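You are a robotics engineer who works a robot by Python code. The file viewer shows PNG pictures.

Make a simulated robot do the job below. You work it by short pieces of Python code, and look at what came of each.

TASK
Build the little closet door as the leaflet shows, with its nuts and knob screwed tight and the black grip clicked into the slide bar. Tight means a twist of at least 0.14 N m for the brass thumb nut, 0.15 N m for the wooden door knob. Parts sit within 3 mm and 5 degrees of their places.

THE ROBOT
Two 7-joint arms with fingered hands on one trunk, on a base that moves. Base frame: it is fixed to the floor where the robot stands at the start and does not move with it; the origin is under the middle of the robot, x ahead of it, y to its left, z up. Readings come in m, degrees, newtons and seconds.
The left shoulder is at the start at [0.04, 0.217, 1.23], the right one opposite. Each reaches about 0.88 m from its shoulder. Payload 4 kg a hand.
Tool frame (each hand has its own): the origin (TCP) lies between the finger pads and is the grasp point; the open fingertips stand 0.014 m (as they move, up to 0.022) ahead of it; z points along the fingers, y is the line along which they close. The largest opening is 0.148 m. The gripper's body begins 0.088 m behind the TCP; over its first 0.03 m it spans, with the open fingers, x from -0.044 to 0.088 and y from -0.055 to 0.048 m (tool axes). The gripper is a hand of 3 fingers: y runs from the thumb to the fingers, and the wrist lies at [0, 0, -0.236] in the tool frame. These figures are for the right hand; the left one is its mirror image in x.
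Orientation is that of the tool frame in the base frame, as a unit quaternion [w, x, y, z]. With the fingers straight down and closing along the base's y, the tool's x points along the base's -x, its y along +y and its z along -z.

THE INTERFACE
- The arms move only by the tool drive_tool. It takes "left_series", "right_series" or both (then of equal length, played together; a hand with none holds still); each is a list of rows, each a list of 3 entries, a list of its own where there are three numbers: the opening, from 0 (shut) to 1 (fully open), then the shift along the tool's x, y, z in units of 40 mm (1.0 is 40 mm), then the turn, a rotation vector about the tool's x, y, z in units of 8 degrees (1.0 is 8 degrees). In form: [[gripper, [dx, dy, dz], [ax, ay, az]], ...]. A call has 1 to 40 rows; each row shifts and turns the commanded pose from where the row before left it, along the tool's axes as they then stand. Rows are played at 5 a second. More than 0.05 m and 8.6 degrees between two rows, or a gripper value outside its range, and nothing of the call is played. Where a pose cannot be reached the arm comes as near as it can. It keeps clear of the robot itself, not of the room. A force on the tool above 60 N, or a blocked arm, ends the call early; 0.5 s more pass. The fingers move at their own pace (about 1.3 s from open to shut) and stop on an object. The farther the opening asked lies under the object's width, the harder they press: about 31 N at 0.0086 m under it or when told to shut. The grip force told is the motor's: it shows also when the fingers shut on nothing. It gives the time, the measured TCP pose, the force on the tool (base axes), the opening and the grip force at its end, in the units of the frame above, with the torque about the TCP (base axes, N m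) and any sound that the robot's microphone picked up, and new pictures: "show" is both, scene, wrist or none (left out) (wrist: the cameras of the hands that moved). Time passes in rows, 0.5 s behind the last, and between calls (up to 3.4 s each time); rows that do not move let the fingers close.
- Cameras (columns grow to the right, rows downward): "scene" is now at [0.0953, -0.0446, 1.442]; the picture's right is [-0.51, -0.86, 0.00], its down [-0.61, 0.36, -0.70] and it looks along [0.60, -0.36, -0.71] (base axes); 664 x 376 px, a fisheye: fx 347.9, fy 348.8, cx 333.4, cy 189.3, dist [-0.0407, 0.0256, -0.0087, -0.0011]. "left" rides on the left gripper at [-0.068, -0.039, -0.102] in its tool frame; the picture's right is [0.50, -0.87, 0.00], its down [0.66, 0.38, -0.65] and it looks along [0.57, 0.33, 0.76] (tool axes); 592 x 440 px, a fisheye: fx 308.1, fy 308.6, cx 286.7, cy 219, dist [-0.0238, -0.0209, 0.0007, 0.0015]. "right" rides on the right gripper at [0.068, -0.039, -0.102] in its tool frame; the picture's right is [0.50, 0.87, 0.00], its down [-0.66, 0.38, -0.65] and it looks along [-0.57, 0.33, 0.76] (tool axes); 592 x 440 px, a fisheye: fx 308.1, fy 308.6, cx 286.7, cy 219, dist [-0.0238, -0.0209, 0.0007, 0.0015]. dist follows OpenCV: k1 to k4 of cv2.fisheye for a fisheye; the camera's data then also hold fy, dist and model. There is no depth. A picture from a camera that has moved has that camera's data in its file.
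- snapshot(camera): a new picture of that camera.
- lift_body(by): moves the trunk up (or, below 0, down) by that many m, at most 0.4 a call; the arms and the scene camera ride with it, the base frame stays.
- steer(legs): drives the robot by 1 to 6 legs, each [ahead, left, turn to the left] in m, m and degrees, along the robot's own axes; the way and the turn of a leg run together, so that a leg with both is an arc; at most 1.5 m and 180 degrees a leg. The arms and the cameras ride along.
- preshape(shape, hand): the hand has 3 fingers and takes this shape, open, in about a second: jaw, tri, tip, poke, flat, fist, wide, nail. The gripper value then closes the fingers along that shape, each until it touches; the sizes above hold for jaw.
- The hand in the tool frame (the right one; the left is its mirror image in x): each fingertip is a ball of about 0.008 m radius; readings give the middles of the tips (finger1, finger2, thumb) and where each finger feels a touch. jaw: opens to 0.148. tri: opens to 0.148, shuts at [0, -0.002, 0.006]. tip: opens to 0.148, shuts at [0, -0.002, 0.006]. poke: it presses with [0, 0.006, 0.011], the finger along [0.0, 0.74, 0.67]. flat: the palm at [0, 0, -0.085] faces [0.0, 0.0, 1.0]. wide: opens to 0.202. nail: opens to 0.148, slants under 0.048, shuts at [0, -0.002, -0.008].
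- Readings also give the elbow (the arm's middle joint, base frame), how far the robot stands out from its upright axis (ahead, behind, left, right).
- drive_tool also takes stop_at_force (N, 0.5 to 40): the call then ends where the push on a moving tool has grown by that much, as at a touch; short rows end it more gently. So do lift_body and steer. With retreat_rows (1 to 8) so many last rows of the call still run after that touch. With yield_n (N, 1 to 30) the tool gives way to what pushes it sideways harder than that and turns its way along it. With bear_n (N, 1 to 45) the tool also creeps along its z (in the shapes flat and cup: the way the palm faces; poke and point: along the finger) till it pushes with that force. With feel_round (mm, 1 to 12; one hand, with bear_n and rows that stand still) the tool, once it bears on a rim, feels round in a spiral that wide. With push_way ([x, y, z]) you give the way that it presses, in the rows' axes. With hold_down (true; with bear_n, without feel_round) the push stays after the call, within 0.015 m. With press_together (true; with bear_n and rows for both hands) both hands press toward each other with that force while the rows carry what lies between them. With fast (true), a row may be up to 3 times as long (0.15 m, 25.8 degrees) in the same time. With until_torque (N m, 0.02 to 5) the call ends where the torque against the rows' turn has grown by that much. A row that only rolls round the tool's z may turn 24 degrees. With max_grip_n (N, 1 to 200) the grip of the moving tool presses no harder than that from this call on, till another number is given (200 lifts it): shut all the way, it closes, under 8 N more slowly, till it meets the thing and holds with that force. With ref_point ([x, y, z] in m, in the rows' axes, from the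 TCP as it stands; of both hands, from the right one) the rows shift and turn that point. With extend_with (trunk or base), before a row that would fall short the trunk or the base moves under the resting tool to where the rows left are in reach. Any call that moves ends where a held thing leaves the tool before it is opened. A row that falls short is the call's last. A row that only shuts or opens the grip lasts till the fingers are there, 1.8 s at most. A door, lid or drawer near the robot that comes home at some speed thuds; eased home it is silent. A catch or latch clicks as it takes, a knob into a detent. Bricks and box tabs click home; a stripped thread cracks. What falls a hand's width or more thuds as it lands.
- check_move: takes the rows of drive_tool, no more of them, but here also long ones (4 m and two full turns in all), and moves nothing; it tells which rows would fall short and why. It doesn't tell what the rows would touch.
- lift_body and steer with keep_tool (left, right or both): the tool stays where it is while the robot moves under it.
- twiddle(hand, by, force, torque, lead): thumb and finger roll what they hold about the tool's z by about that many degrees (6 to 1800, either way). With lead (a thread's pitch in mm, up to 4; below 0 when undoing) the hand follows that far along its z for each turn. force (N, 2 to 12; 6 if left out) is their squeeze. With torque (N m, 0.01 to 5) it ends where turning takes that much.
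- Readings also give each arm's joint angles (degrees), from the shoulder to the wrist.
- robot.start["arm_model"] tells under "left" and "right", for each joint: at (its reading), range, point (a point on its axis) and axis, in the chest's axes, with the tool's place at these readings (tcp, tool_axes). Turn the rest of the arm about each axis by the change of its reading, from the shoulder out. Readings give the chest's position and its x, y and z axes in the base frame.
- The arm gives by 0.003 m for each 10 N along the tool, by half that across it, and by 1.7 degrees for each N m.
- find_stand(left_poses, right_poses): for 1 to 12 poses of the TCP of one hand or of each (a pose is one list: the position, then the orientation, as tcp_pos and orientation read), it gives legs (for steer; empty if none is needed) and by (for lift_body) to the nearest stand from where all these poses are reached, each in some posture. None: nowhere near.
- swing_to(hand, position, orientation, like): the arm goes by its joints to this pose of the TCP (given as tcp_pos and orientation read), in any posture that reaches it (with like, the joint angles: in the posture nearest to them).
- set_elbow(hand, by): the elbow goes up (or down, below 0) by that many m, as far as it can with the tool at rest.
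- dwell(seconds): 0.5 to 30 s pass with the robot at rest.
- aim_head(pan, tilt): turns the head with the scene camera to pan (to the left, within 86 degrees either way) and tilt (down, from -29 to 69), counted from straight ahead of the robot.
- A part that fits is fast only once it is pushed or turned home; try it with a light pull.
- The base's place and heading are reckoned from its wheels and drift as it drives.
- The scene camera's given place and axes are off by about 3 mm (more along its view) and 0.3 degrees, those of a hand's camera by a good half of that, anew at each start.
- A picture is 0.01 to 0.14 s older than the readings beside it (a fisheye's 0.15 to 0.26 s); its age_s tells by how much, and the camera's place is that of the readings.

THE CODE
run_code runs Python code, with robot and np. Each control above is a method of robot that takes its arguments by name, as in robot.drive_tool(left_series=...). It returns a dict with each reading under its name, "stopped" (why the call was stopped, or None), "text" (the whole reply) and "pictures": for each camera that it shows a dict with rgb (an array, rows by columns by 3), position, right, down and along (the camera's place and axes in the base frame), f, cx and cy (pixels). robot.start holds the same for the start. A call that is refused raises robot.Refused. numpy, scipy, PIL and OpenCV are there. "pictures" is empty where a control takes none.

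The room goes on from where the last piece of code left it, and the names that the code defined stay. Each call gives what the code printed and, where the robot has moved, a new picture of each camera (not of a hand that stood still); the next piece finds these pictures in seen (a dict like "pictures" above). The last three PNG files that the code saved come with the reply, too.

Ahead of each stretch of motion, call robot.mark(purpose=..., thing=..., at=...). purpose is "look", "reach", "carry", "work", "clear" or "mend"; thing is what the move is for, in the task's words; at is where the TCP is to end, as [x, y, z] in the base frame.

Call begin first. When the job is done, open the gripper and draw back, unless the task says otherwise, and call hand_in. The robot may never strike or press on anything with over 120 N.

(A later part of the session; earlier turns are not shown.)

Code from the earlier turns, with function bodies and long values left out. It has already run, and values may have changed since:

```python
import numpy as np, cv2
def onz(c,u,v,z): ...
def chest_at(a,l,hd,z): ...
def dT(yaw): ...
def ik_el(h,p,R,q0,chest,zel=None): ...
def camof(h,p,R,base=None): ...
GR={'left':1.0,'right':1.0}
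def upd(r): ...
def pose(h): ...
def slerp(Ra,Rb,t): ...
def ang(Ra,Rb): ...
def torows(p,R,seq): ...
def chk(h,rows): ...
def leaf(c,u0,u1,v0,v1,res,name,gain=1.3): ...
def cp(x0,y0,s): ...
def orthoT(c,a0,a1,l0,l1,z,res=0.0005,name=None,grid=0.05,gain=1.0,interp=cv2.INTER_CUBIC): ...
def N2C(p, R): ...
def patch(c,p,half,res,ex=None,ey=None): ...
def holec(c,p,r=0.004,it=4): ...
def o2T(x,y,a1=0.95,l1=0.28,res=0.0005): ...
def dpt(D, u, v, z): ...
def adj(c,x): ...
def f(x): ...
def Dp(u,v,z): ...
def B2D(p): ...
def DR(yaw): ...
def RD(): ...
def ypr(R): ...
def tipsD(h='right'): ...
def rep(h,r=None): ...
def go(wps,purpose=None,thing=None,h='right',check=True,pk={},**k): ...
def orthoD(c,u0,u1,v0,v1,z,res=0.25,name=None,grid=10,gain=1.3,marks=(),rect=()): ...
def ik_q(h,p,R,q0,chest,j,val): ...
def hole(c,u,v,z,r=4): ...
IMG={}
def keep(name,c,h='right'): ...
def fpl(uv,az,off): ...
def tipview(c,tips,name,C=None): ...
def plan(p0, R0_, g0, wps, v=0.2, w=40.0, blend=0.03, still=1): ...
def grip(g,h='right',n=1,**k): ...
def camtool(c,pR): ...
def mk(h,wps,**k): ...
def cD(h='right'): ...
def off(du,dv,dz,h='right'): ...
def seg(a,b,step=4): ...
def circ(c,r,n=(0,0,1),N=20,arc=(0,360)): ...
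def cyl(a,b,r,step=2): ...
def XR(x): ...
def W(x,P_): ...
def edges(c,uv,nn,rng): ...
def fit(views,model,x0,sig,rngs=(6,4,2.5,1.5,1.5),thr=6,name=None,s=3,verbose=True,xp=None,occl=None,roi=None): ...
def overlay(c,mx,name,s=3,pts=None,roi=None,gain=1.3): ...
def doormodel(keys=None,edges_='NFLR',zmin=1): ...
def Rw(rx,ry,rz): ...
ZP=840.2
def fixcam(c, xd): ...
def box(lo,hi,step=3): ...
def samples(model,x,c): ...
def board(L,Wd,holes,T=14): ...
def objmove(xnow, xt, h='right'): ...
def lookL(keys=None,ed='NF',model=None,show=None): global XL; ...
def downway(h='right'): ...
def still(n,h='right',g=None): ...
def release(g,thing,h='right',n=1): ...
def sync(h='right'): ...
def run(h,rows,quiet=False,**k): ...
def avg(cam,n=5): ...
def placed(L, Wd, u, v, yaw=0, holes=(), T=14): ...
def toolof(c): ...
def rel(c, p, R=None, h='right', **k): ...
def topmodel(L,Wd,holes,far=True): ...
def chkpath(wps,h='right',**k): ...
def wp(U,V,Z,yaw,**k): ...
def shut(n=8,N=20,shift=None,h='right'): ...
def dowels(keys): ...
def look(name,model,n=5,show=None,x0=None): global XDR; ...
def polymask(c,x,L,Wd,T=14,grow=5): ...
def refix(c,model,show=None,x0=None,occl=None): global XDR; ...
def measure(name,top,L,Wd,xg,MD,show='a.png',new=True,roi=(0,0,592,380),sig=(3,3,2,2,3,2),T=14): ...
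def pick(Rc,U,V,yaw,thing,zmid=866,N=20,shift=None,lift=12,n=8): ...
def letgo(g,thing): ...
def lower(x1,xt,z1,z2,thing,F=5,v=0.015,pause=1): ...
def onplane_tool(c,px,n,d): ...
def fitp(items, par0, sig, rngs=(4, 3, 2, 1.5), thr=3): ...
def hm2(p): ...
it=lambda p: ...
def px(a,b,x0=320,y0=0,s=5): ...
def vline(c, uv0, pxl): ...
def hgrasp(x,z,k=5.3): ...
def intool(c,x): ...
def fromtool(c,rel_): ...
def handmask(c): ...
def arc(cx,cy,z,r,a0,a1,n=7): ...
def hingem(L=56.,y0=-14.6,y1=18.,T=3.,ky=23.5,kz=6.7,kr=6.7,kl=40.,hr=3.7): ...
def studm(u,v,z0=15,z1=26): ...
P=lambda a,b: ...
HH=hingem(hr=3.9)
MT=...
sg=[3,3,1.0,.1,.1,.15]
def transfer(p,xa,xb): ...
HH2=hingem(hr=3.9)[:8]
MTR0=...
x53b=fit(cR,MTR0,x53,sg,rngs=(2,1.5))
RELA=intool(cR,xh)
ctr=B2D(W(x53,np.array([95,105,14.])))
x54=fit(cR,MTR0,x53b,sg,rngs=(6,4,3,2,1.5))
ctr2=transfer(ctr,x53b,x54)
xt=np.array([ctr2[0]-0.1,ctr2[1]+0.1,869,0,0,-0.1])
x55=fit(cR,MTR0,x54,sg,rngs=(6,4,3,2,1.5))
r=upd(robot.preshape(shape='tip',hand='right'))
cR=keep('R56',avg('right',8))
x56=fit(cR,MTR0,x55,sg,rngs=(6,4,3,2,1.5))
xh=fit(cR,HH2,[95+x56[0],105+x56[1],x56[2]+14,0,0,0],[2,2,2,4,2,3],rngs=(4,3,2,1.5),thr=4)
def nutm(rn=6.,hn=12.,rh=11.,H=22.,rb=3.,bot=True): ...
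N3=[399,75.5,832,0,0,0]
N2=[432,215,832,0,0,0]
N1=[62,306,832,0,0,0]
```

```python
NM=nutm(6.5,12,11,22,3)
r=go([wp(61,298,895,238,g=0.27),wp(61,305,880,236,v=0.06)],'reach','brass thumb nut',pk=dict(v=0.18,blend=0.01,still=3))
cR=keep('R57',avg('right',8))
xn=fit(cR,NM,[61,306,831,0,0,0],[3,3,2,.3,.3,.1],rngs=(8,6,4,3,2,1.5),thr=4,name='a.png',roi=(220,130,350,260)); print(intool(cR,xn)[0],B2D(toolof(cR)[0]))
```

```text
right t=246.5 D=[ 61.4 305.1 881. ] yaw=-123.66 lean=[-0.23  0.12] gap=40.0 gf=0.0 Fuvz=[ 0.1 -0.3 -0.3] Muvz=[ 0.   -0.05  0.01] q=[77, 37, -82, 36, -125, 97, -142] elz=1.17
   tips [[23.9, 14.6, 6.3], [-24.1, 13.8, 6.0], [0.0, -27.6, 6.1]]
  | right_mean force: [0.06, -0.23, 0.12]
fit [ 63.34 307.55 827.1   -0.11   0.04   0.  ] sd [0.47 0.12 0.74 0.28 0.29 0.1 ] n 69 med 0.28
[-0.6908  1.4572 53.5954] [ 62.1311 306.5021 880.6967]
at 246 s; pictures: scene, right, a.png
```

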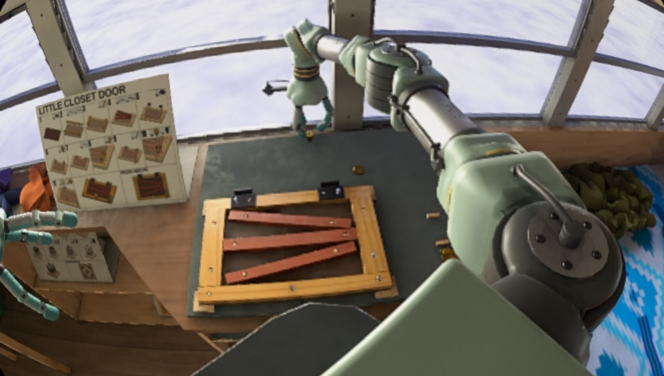

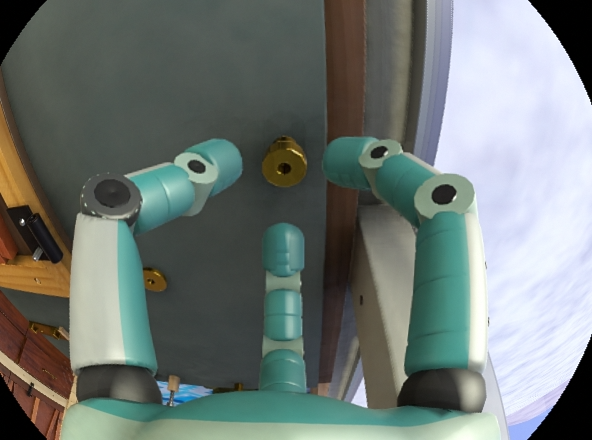

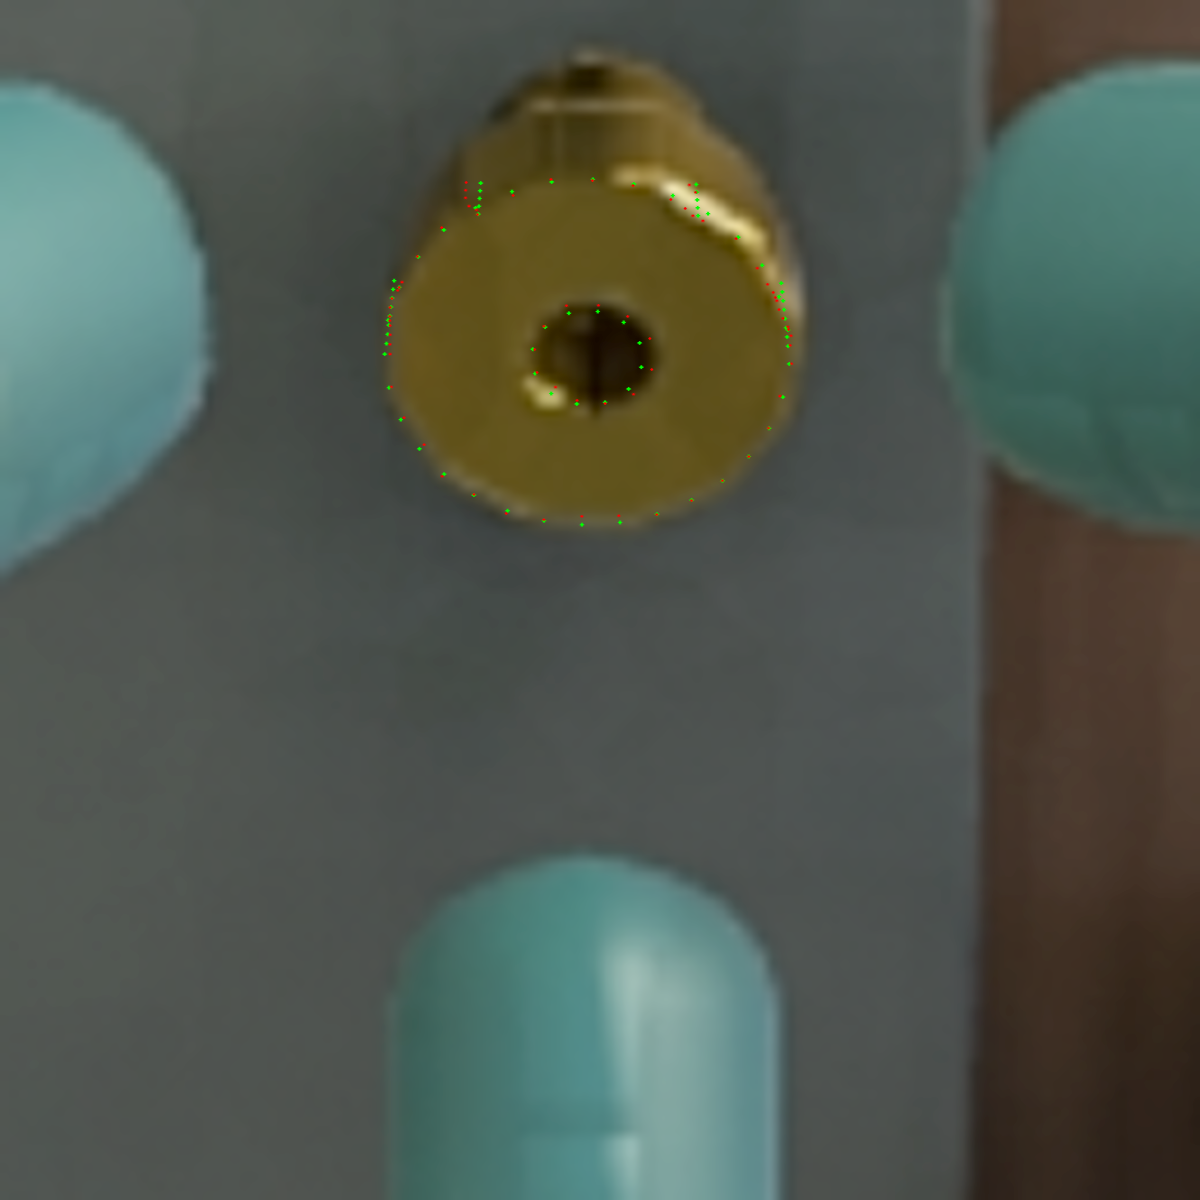

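```python
def nutsil(c,x,rn=6.5,hn=12.,rh=11.,H=22.,rb=3.4,neck=True):
    e=XR(x).T@(B2D(c['position'])-np.array(x[:3],float)); az=np.degrees(np.arctan2(e[1],e[0])); tl=np.hypot(e[0],e[1])/(e[2]-H/2)
    m=arc(0,0,hn,rh,az-80,az+80,8)+arc(0,0,H-0.4,rh-0.1,az+100,az+260,8)+[cyl((0,0,hn+1),(0,0,H-1),rh,1)]+arc(0,0,H,rb,az-70,az+70,4)
    if neck and hn*tl>rh-rn: 
        a=float(np.clip((hn*tl-(rh-rn))*18,10,80)); m+=arc(0,0,0,rn,az-a,az+a,4)
    return m
V=[('R57',[61.1,307.3,831]),('R55',[61,307,830]),('R51',[399,76,830]),('R43',[399,76,831]),('R51',[434,212,830])]
def itn(p):
    return [(IMG[k][0],nutsil(IMG[k][0],[*x0_,0,0,0],*p[:4]),[*p[4+3*i:7+3*i],0,0,0]) for i,(k,x0_) in enumerate(V)]
p0_=np.r_[6.5,12,11.1,22,np.concatenate([v_[1] for v_ in V])]
par,sd=fitp(itn,p0_,[.5,1,.5,1]+[3,3,1.0]*len(V),rngs=(5,3,2,1.5))
print(par[:4].round(2),sd[:4].round(2)); print(par[4:].reshape(-1,3).round(1))
for i,nm in ((0,'a.png'),(1,'b.png'),(2,'c.png')):
    c,m,x=itn(par)[i]; overlay(c,[(m,x)],nm,s=8)
```

```text
[ 6.65 13.31 10.68 22.81] [0.16 0.17 0.07 0.18]
[[ 60.3 308.  831.5]
 [ 61.2 309.4 828.6]
 [398.5  75.7 831.1]
 [398.1  76.2 830.2]
 [434.5 211.4 831.2]]
at 246 s; pictures: a.png, b.png, c.png
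```

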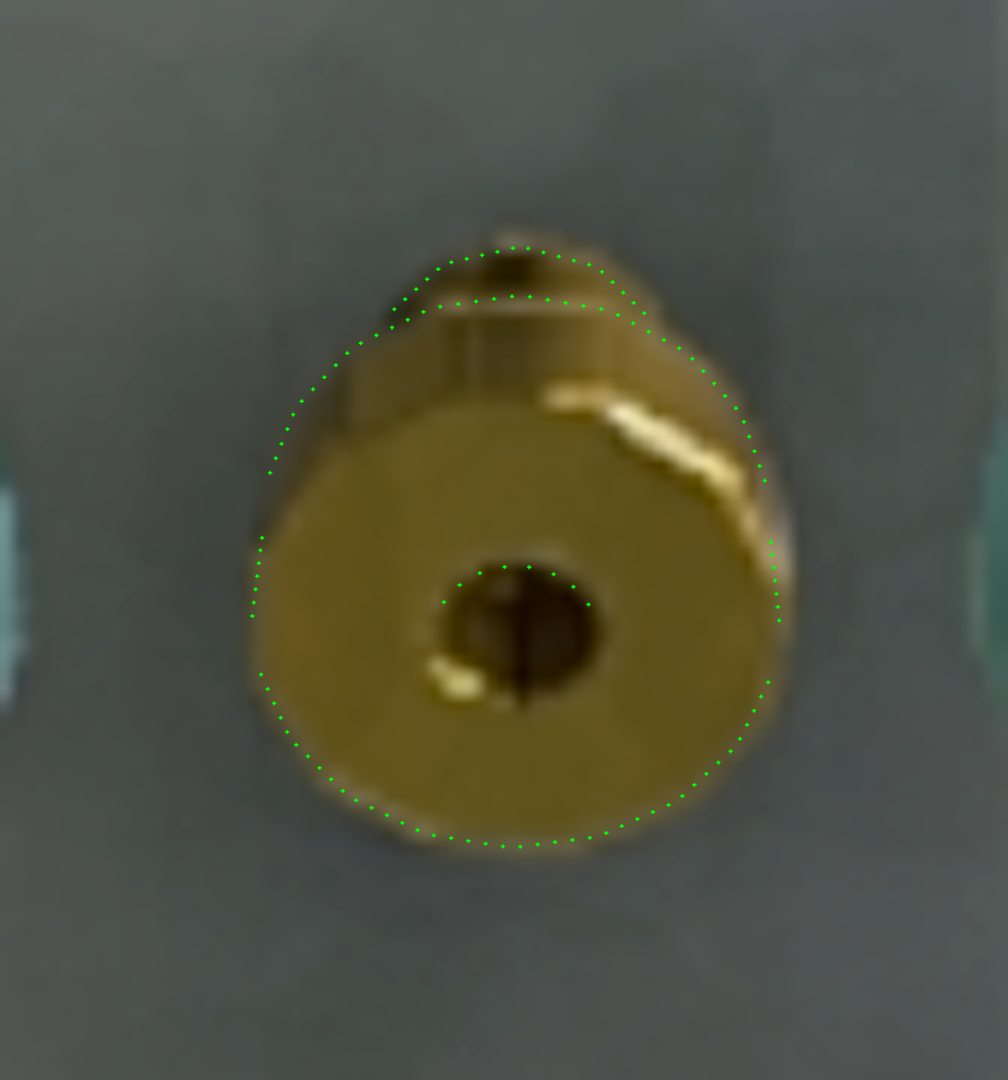

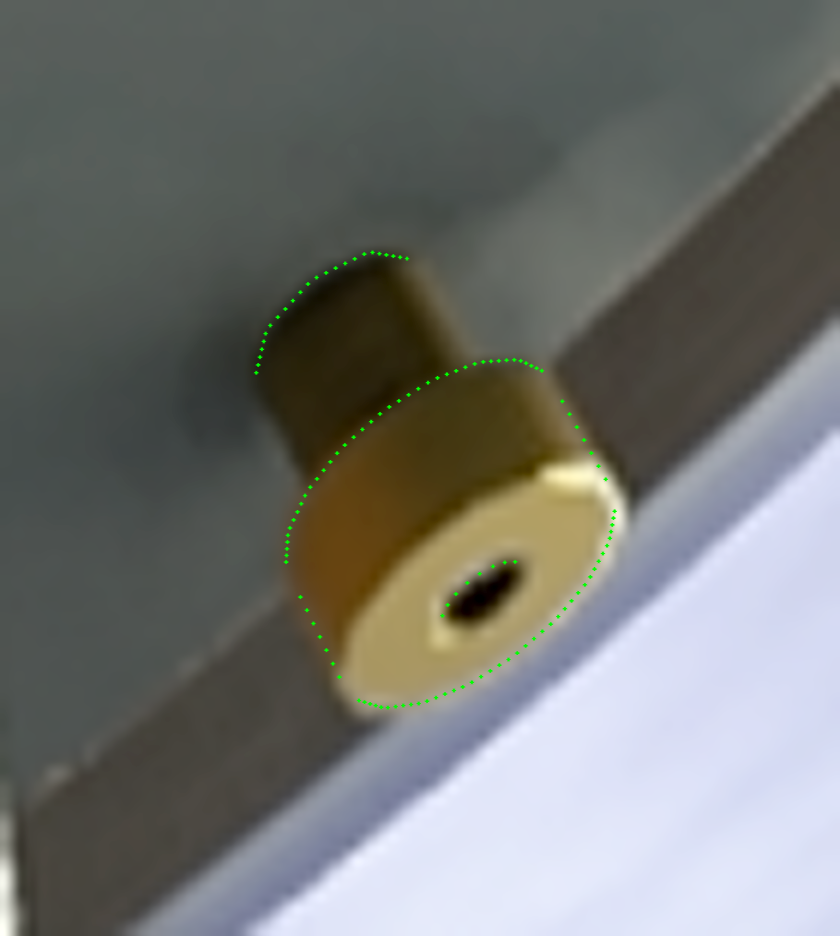

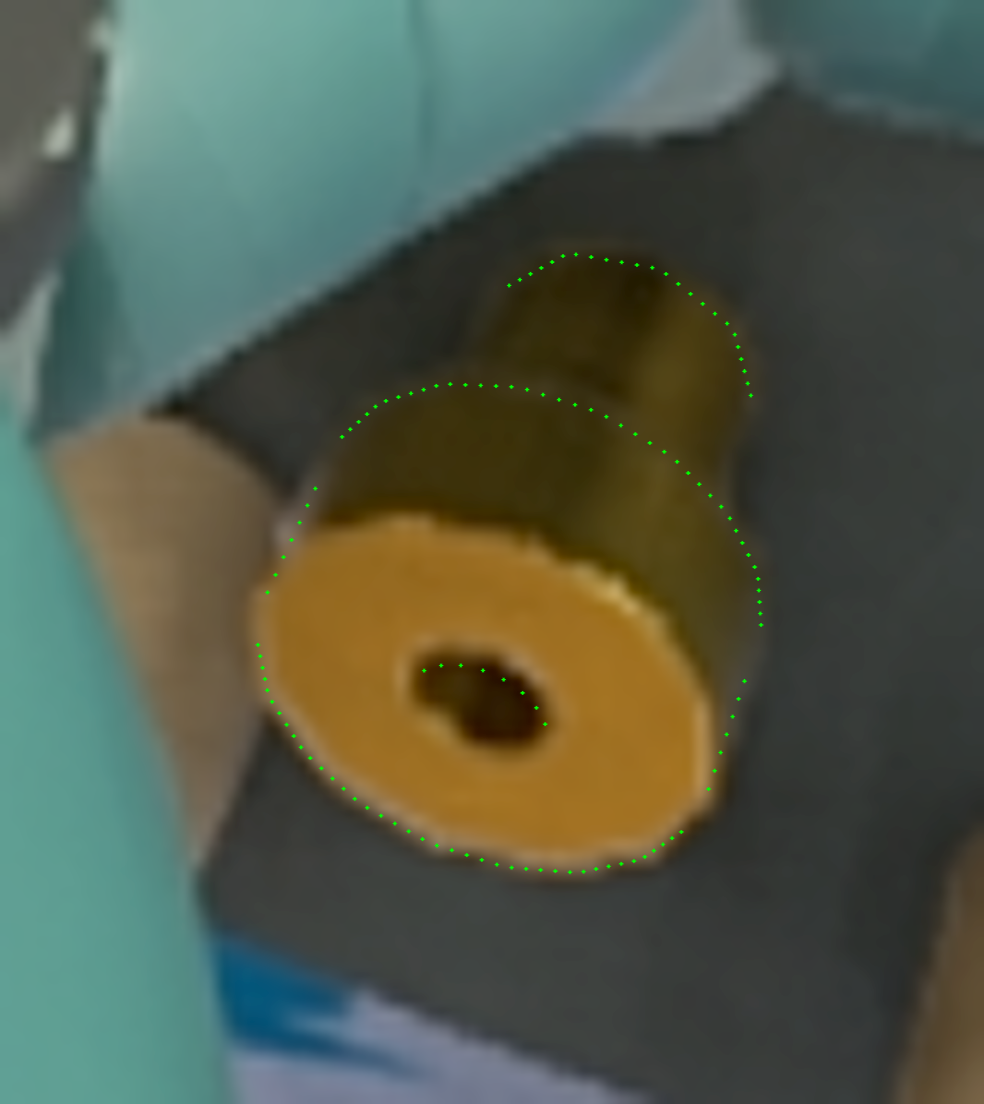

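```python
NP=(6.7,13.2,10.8,22.9)
def fitnut(c,x0,sig=(2,2,1.5,.3,.3,.01),name=None,rngs=(6,4,3,2,1.5),neck=True):
    x=np.array(x0,float); x=fit(c,nutsil(c,x,*NP,neck=neck),x,sig,rngs=rngs,thr=3,verbose=False)
    m=nutsil(c,x,*NP,neck=neck); x=fit(c,m,x,sig,rngs=(2,1.5),thr=3,xp=x0)
    if name: overlay(c,[(m,x)],name,s=8)
    return x
xn=fitnut(cR,[60.5,307.9,831.2,0,0,0],sig=(2,2,.3,.1,.1,.01))
r=go([rel(cR,Dp(xn[0],xn[1],xn[2]+32),DR(236),v=0.05),rel(cR,Dp(xn[0],xn[1],xn[2]+25),DR(236),v=0.03)],'reach','brass thumb nut',pk=dict(blend=0.004,still=2))
cR=keep('R58',avg('right',5))
xn=fitnut(cR,[xn[0],xn[1],831.2,0,0,0],sig=(2,2,.7,.1,.1,.01),name='a.png'); print(intool(cR,xn)[0])
```

```text
fit [ 60.42 308.13 831.24   0.    -0.     0.  ] sd [0.16 0.07 0.26 0.1  0.1  0.01] n 116 med 0.32
right t=248.5 D=[ 59.2 307.7 856.2] yaw=-124.17 lean=[0. 0.] gap=40.0 gf=0.1 Fuvz=[ 0.7 -0.3 -0.1] Muvz=[-0.03  0.01  0.01] q=[75, 34, -82, 29, -124, 94, -144] elz=1.15
   tips [[23.9, 14.6, 6.3], [-24.1, 13.8, 6.0], [0.0, -27.6, 6.1]]
  | right_mean force: [-0.02, 0.02, 0.06]
fit [ 61.01 306.64 832.55   0.    -0.    -0.  ] sd [0.23 0.06 0.31 0.1  0.1  0.01] n 115 med 0.34
[ 0.0489 -0.2604 23.6655]
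at 248 s; pictures: scene, right, a.png
```

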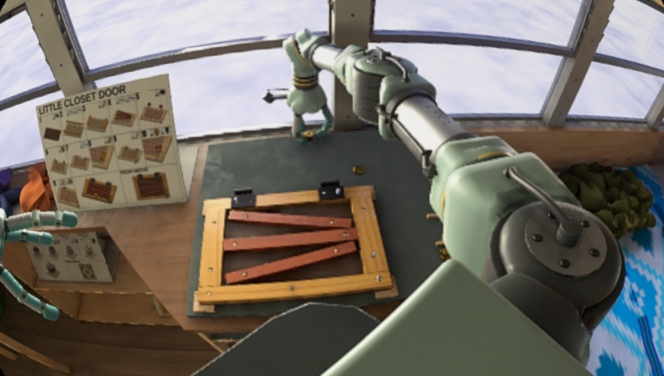

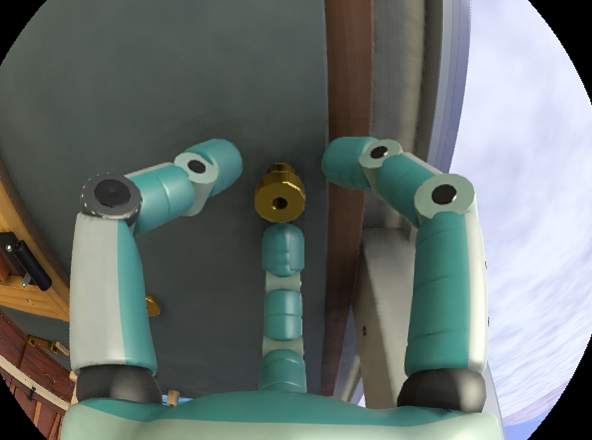

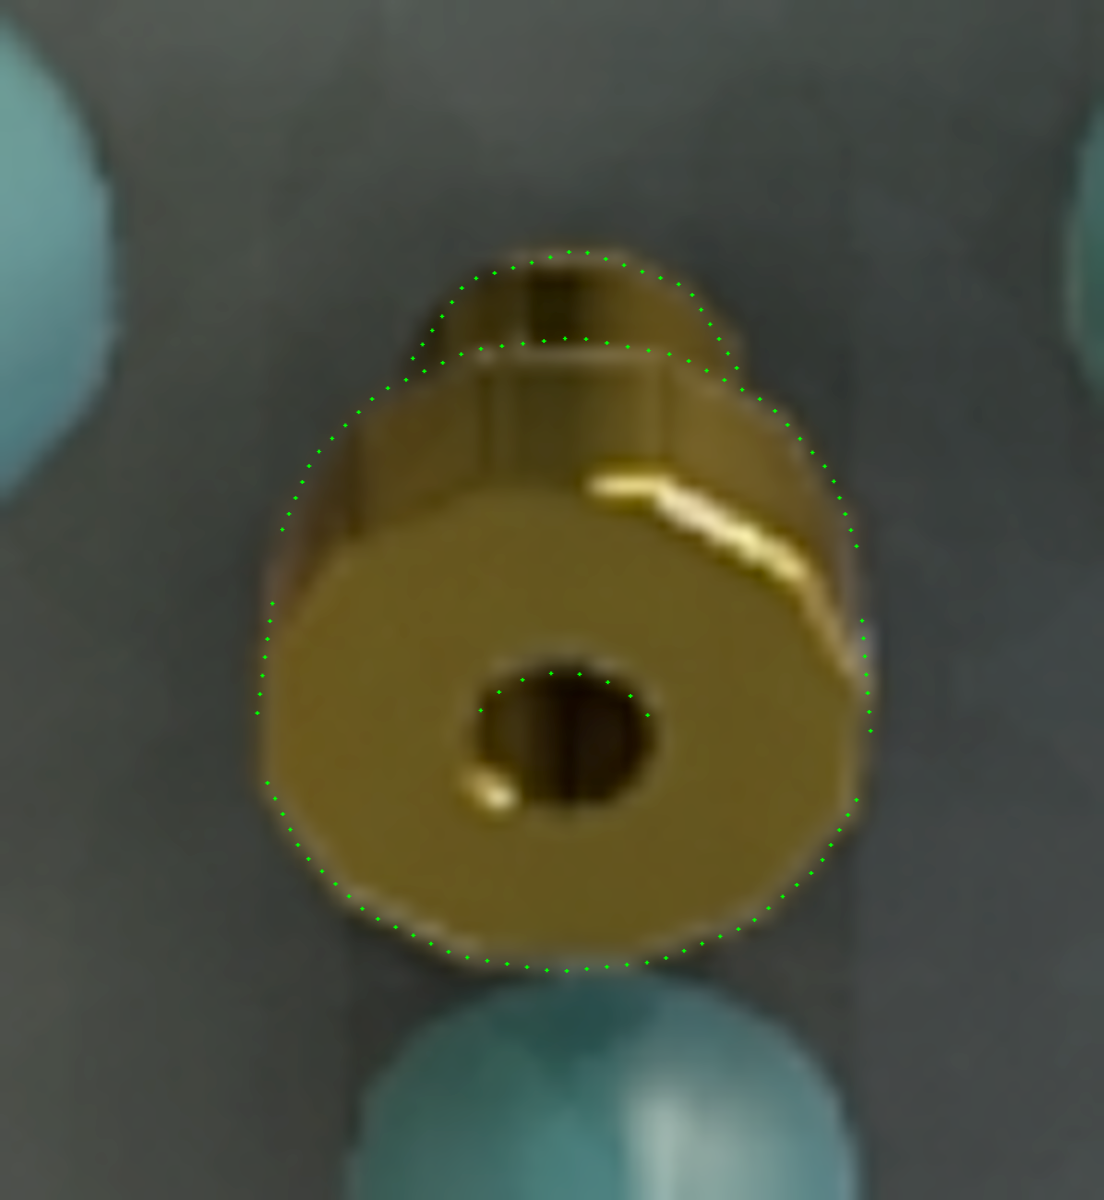

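```python
RELN=intool(cR,xn)
r=run('right',still(5,g=0.0),max_grip_n=10)
cR=keep('R59',avg('right',5))
xn=fitnut(cR,fromtool(cR,RELN),sig=(2,2,1,3,3,.01),name='a.png'); print(intool(cR,xn)[0])
```

```text
right t=250.6 D=[ 58.9 307.5 855.9] yaw=-124.17 lean=[-0.09 -0.07] gap=19.0 gf=7.2 Fuvz=[0.  0.  0.2] Muvz=[-0.01  0.02  0.01] q=[75, 34, -82, 29, -124, 94, -144] elz=1.15
   tips [[12.7, 7.1, 6.2], [-15.5, 8.0, 6.2], [0.2, -17.5, 5.1]]
  | right_mean force: [0.03, -0.02, 0.14]
  | right_touch: [[0.0085, 0.0045, 0.0062], [-0.009, 0.0048, 0.0059], [-0.0012, -0.0119, 0.0047]]
fit [ 58.82 307.   832.98   0.43   0.3    0.01] sd [0.32 0.2  0.45 0.64 0.55 0.01] n 67 med 0.25
[ 2.0931 -1.0006 23.0384]
at 251 s; pictures: scene, right, a.png
```

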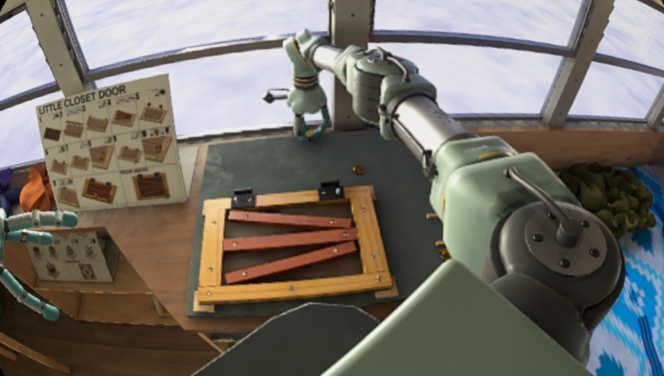

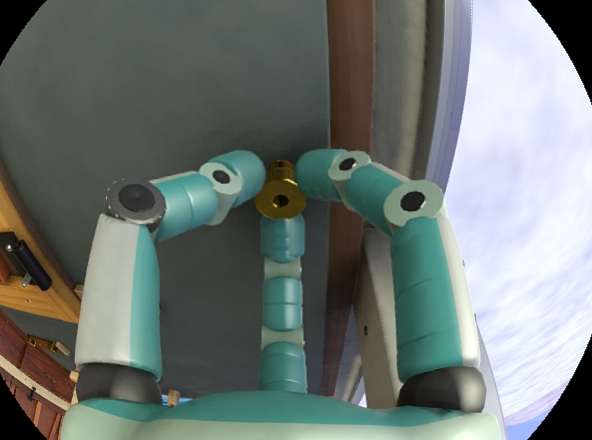

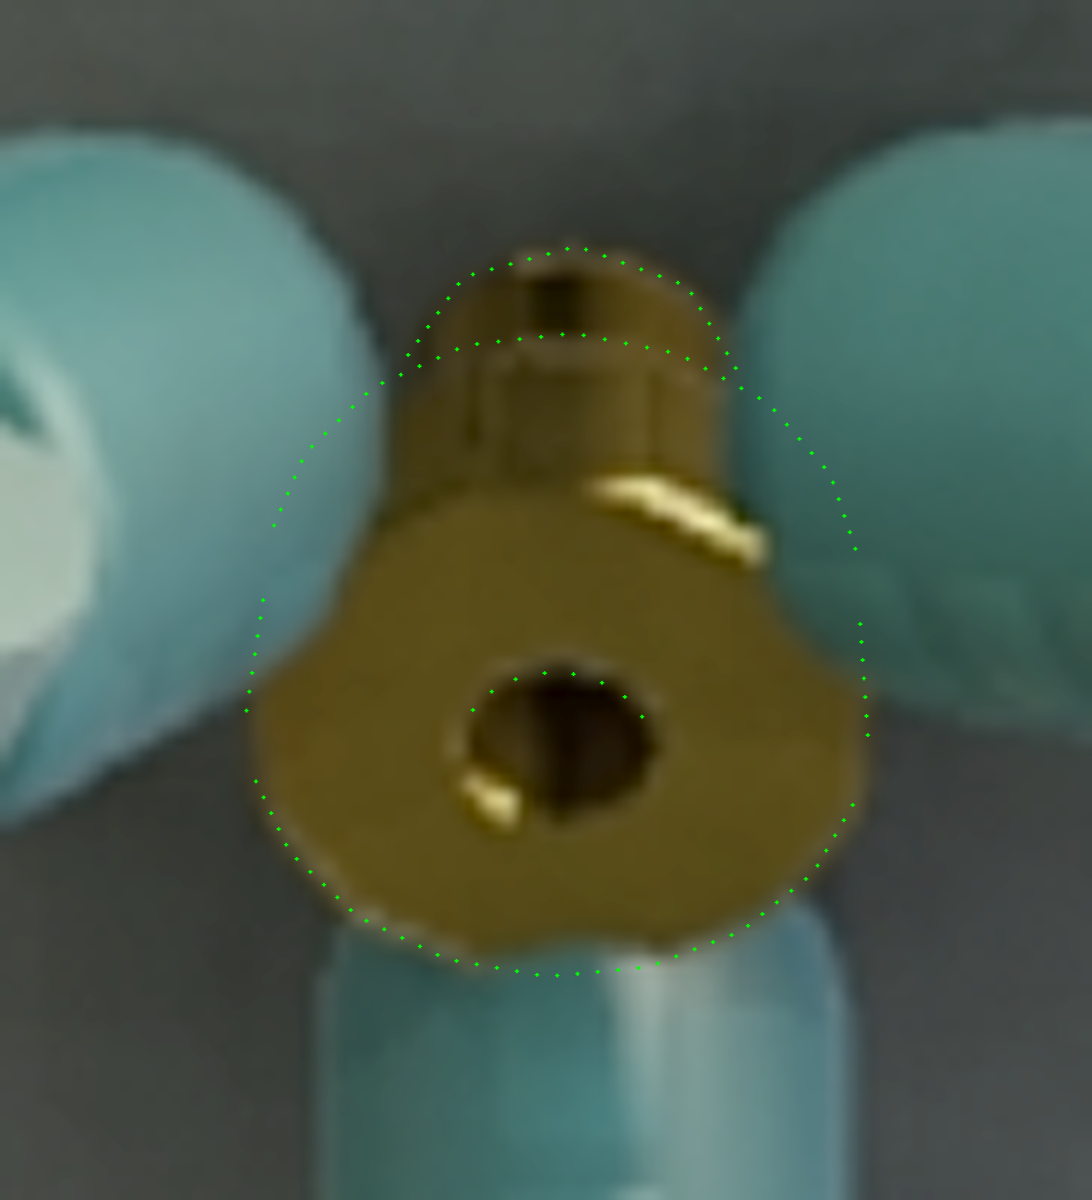

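```python
r=go([dict(p=off(0,-2,15),v=0.05),wp(30,270,908,240),wp(-110,105,912,250),wp(-110,105,906,250,v=0.04)],'carry','brass thumb nut',pk=dict(v=0.2,blend=0.012,still=3))
cR=keep('R60',avg('right',8))
xn=fitnut(cR,fromtool(cR,RELN),sig=(2,2,.3,3,3,.01)); print(intool(cR,xn)[0])
def leafm(side): # visible parts of a seated hinge
    return hingem(hr=3.9)[:8]
x60=fit(cR,MT[:2]+MT[3:],[-1,0,ZP,0,0,0],sg,rngs=(6,4,3,2,1.5))
ST_=studm(-110,105,18,26)+[circ((-110,105,27.4),2.1)]
overlay(cR,[(nutsil(cR,xn,*NP),xn),(MT+ST_,x60)],'a.png',roi=(120,0,400,260))
overlay(cR,[(nutsil(cR,xn,*NP),xn),(ST_,x60)],'b.png',roi=(235,110,335,230))
```

```text
right t=254.2 D=[-111.3  103.5  905.6] yaw=-109.90 lean=[ 0.07 -0.41] gap=19.8 gf=6.2 Fuvz=[ 0.9  0.1 -0.8] Muvz=[0.02 0.03 0.  ] q=[76, 33, -83, 85, -135, 107, -108] elz=1.16
   tips [[12.5, 7.0, 5.7], [-15.5, 8.0, 6.2], [0.2, -17.5, 5.1]]
  | right_mean force: [-0.13, 0.15, -0.58]
  | right_touch: [[0.0084, 0.0045, 0.0049], [-0.0093, 0.0065, 0.0043], [-0.0014, -0.0107, 0.0045]]
fit [-111.67  103.04  882.91   -0.32    2.19   14.37] sd [0.2  0.15 0.26 0.56 0.46 0.01] n 65 med 0.24
[ 2.0965 -1.2905 23.66  ]
fit [ -0.61   1.   839.49  -0.03  -0.02   0.04] sd [0.14 0.24 0.3  0.1  0.1  0.09] n 89 med 0.18
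at 254 s; pictures: scene, right, a.png, b.png
```

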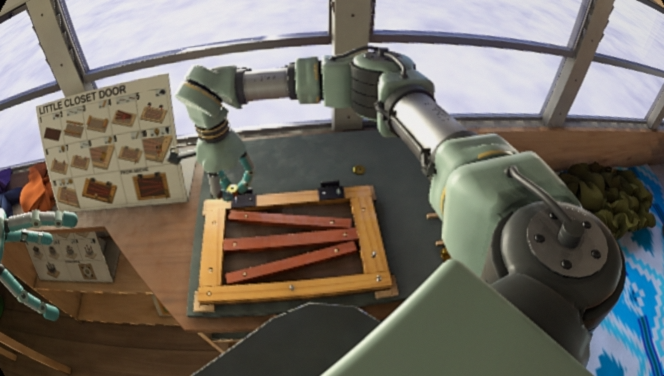

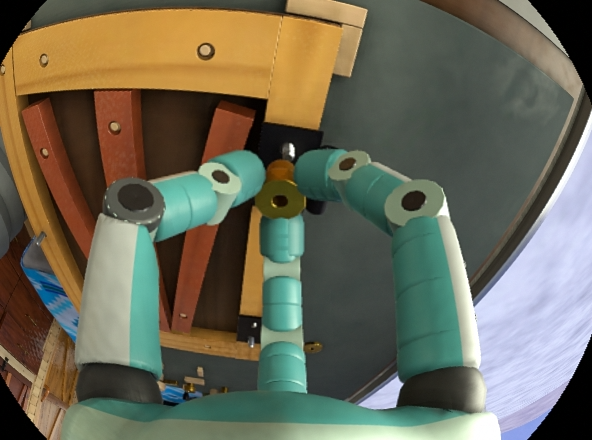

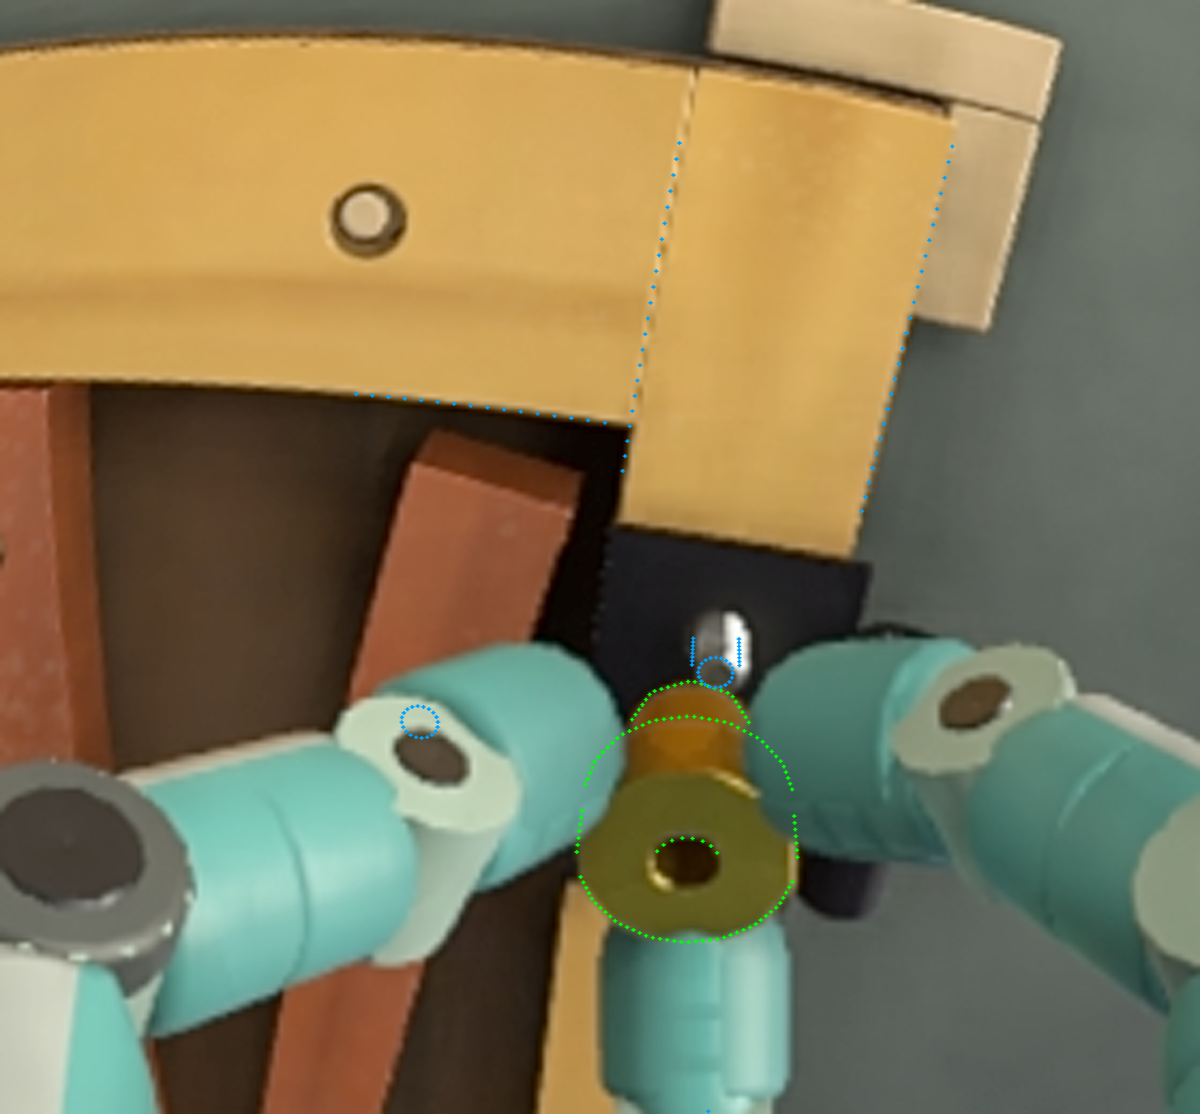

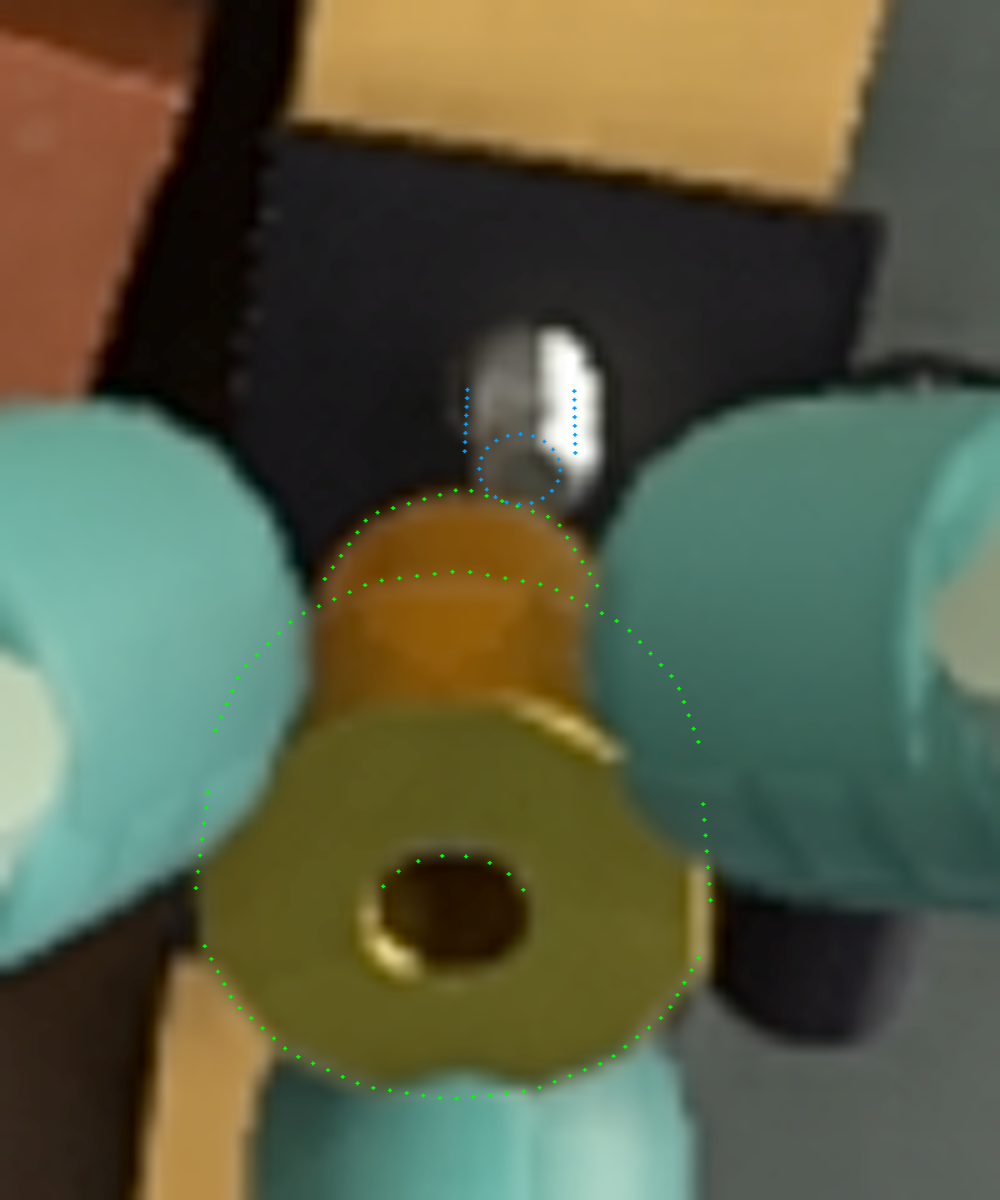

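```python
xn=fitnut(cR,fromtool(cR,(np.array([-.3,-.1,24.2]),RELN[1])),sig=(2,2,.05,.1,.1,.01)); print(intool(cR,xn)[0])
RELN=(intool(cR,xn)[0],RELN[1])
tip=B2D(onz(cR,*px(526,482,235,110,10),(x60[2]+27.4)/1000)); print('tip',tip)
xt=xn.copy(); xt[:3]=[tip[0],tip[1],tip[2]+4]; xt[3:5]=0
a_=xt.copy(); a_[2]+=5
r=go([dict(objmove(xn,a_),v=0.03),dict(objmove(xn,xt),v=0.02)],'carry','brass thumb nut',pk=dict(blend=0.002,still=3))
cR=keep('R61',avg('right',8))
xn=fitnut(cR,fromtool(cR,RELN),sig=(2,2,.05,.1,.1,.01)); print(intool(cR,xn)[0])
MTL=[seg((-172,90,14),(-128,90,14),2),seg((-178,120,14),(-128,120,14),2),seg((-135,30,14),(-135,88,14),2),circ((-157.5,55,14),2.6),circ((-110,0,14),2.6)]
x60=fit(IMG['R60'][0],MTL,x60,sg,rngs=(3,2,1.5)); x61=fit(cR,MTL,x60,sg,rngs=(6,4,3,2,1.5))
tip2=transfer(tip,x60,x61); print(tip2, xn[:3]-tip2)
overlay(cR,[(nutsil(cR,xn,*NP),xn),([cyl((0,0,-10),(0,0,-1),3,1),circ((0,0,-10.3),3)],[*tip2,0,0,0])],'b.png',roi=(235,110,335,230))
```

```text
fit [-110.59  103.23  882.38   -0.43   -0.05   14.37] sd [0.09 0.09 0.05 0.1  0.1  0.01] n 65 med 0.42
[ 1.1506 -0.7494 24.1935]
tip [-110.0397  106.4139  866.8899]
right t=255.6 D=[-110.7  107.4  895.2] yaw=-110.00 lean=[-0.15  0.33] gap=19.9 gf=6.9 Fuvz=[ 0.4  0.1 -0.5] Muvz=[-0.01  0.02  0.01] q=[75, 33, -83, 84, -136, 105, -108] elz=1.16
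   tips [[12.5, 7.0, 5.7], [-15.5, 8.0, 6.2], [0.2, -17.5, 5.1]]
  | right_mean force: [-0.24, 0.12, -0.29]
  | right_touch: [[0.0075, 0.0054, 0.0055], [-0.0098, 0.0053, 0.0041], [-0.0009, -0.0108, 0.0048]]
fit [-109.64  106.94  869.94    0.32    0.13   14.4 ] sd [0.09 0.11 0.05 0.1  0.1  0.01] n 65 med 0.5
[ 0.9965 -0.6217 24.1867]
fit [ -0.57   1.08 839.52  -0.07  -0.04   0.05] sd [0.12 0.24 0.3  0.09 0.1  0.09] n 113 med 0.19
fit [ -0.5   -0.14 838.49  -0.1   -0.08   0.07] sd [0.12 0.23 0.28 0.09 0.1  0.09] n 115 med 0.17
[-110.0047  105.194   865.7055] [0.3659 1.7447 4.2385]
at 256 s; pictures: scene, right, b.png
```

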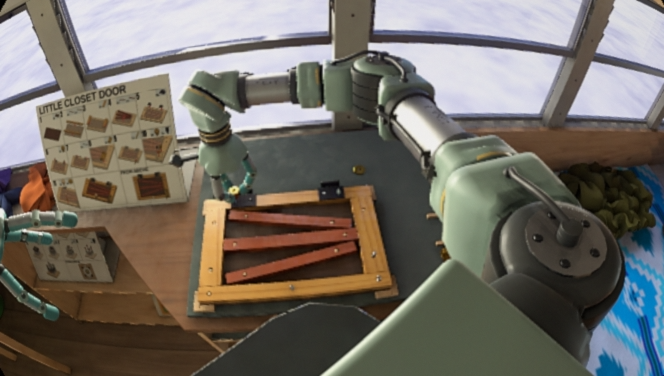

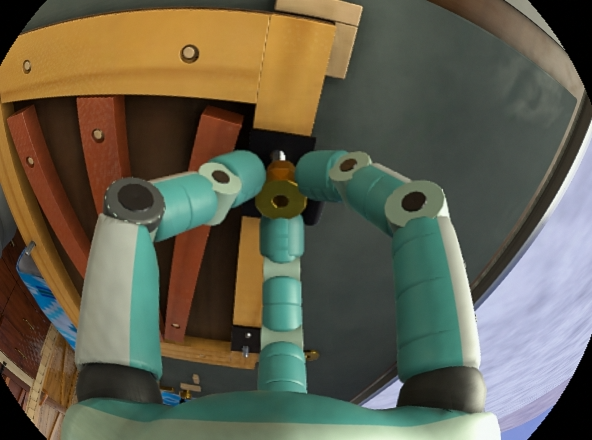

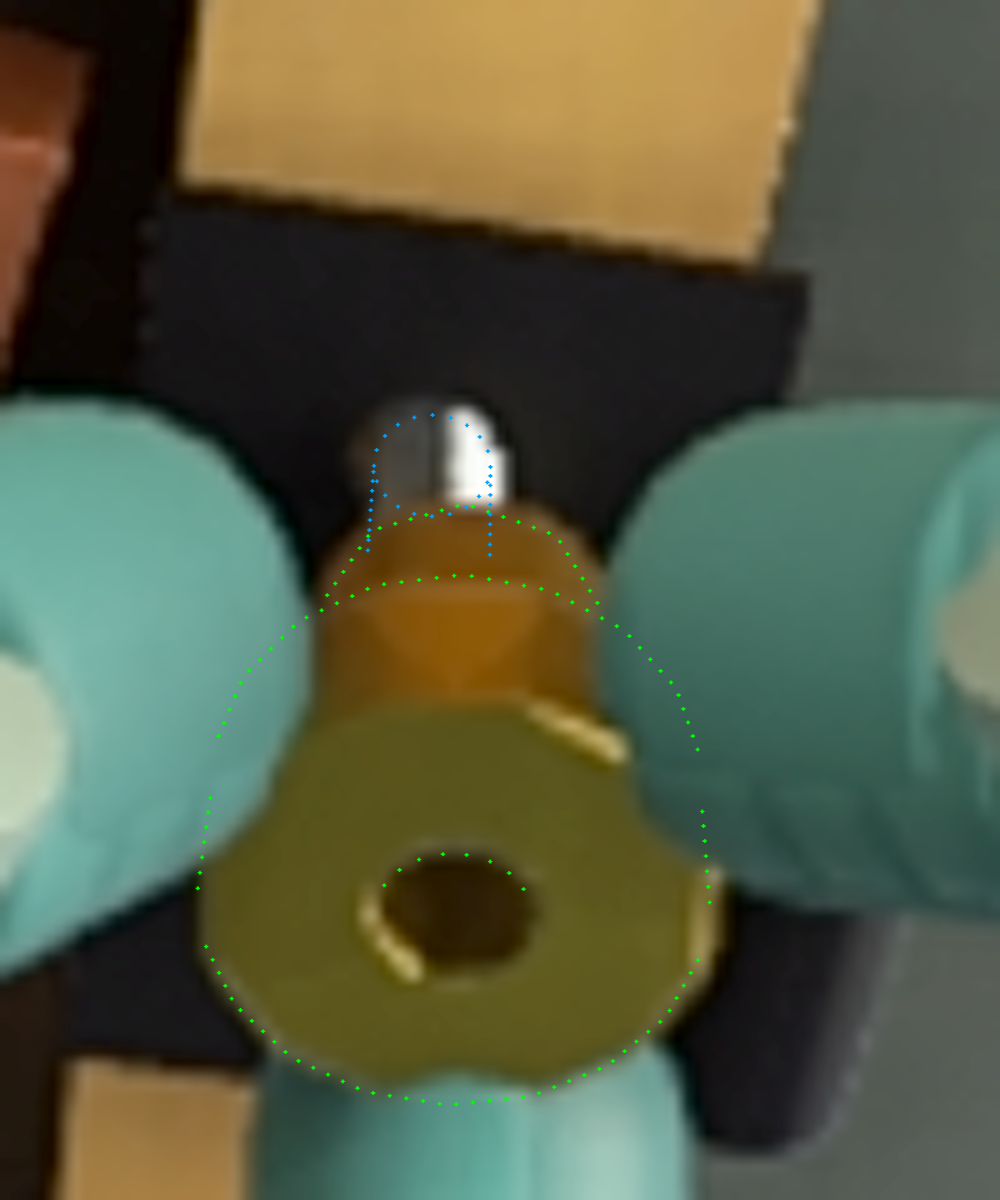

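```python
r=go([dict(p=off(0,-1.65,-1.5),v=0.008),dict(p=off(0,-1.65,-14),v=0.008)],'carry','brass thumb nut',pk=dict(blend=0.0005,still=0),stop_at_force=2.5)
cR=keep('R62',avg('right',8))
xn=fitnut(cR,fromtool(cR,RELN),sig=(2,2,.5,2,2,.01)); print(intool(cR,xn)[0])
x62=fit(cR,MTL,x61,sg,rngs=(6,4,3,2,1.5))
tip2=transfer(tip,x60,x62); print(tip2, fromtool(cR,RELN)[:3]-tip2)
overlay(cR,[(nutsil(cR,xn,*NP),xn),([cyl((0,0,-10),(0,0,-1),3,1),circ((0,0,-10.3),3)],[*tip2,0,0,0])],'b.png',roi=(235,110,335,230))
```

```text
right t=257.3 D=[-109.4  104.7  891.9] yaw=-110.00 lean=[-0.15  0.33] gap=20.1 gf=8.5 Fuvz=[-0.3  0.3  1.5] Muvz=[-0.01 -0.01  0.02] q=[75, 33, -83, 85, -136, 105, -107] elz=1.15
   tips [[12.5, 7.0, 5.7], [-13.8, 7.7, 4.8], [0.2, -17.5, 5.1]]
  STOPPED: stopped in row 6 (right hand): the force on the tool changed by as much as was asked; the commanded pose now lies on the row's line, as far along as the tool got
  | right_touch: [[0.0079, 0.0044, 0.0054], [-0.0085, 0.0062, 0.0049], [-0.0012, -0.0112, 0.0058]]
  | stopped in row 6 (right hand): the force on the tool changed by as much as was asked; the commanded pose now lies on the row's line, as far along as the tool got
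fit [-110.75  103.29  868.33   -0.88    1.77   14.19] sd [0.26 0.17 0.39 0.59 0.45 0.01] n 61 med 0.3
[ 1.4246 -1.2568 23.6067]
fit [ -1.62  -1.72 839.31  -0.12  -0.08  -0.04] sd [0.12 0.23 0.28 0.09 0.1  0.09] n 114 med 0.17
[-110.9474  103.82    866.482 ] [ 0.6282 -0.1434  1.2609]
at 257 s; pictures: scene, right, b.png
```

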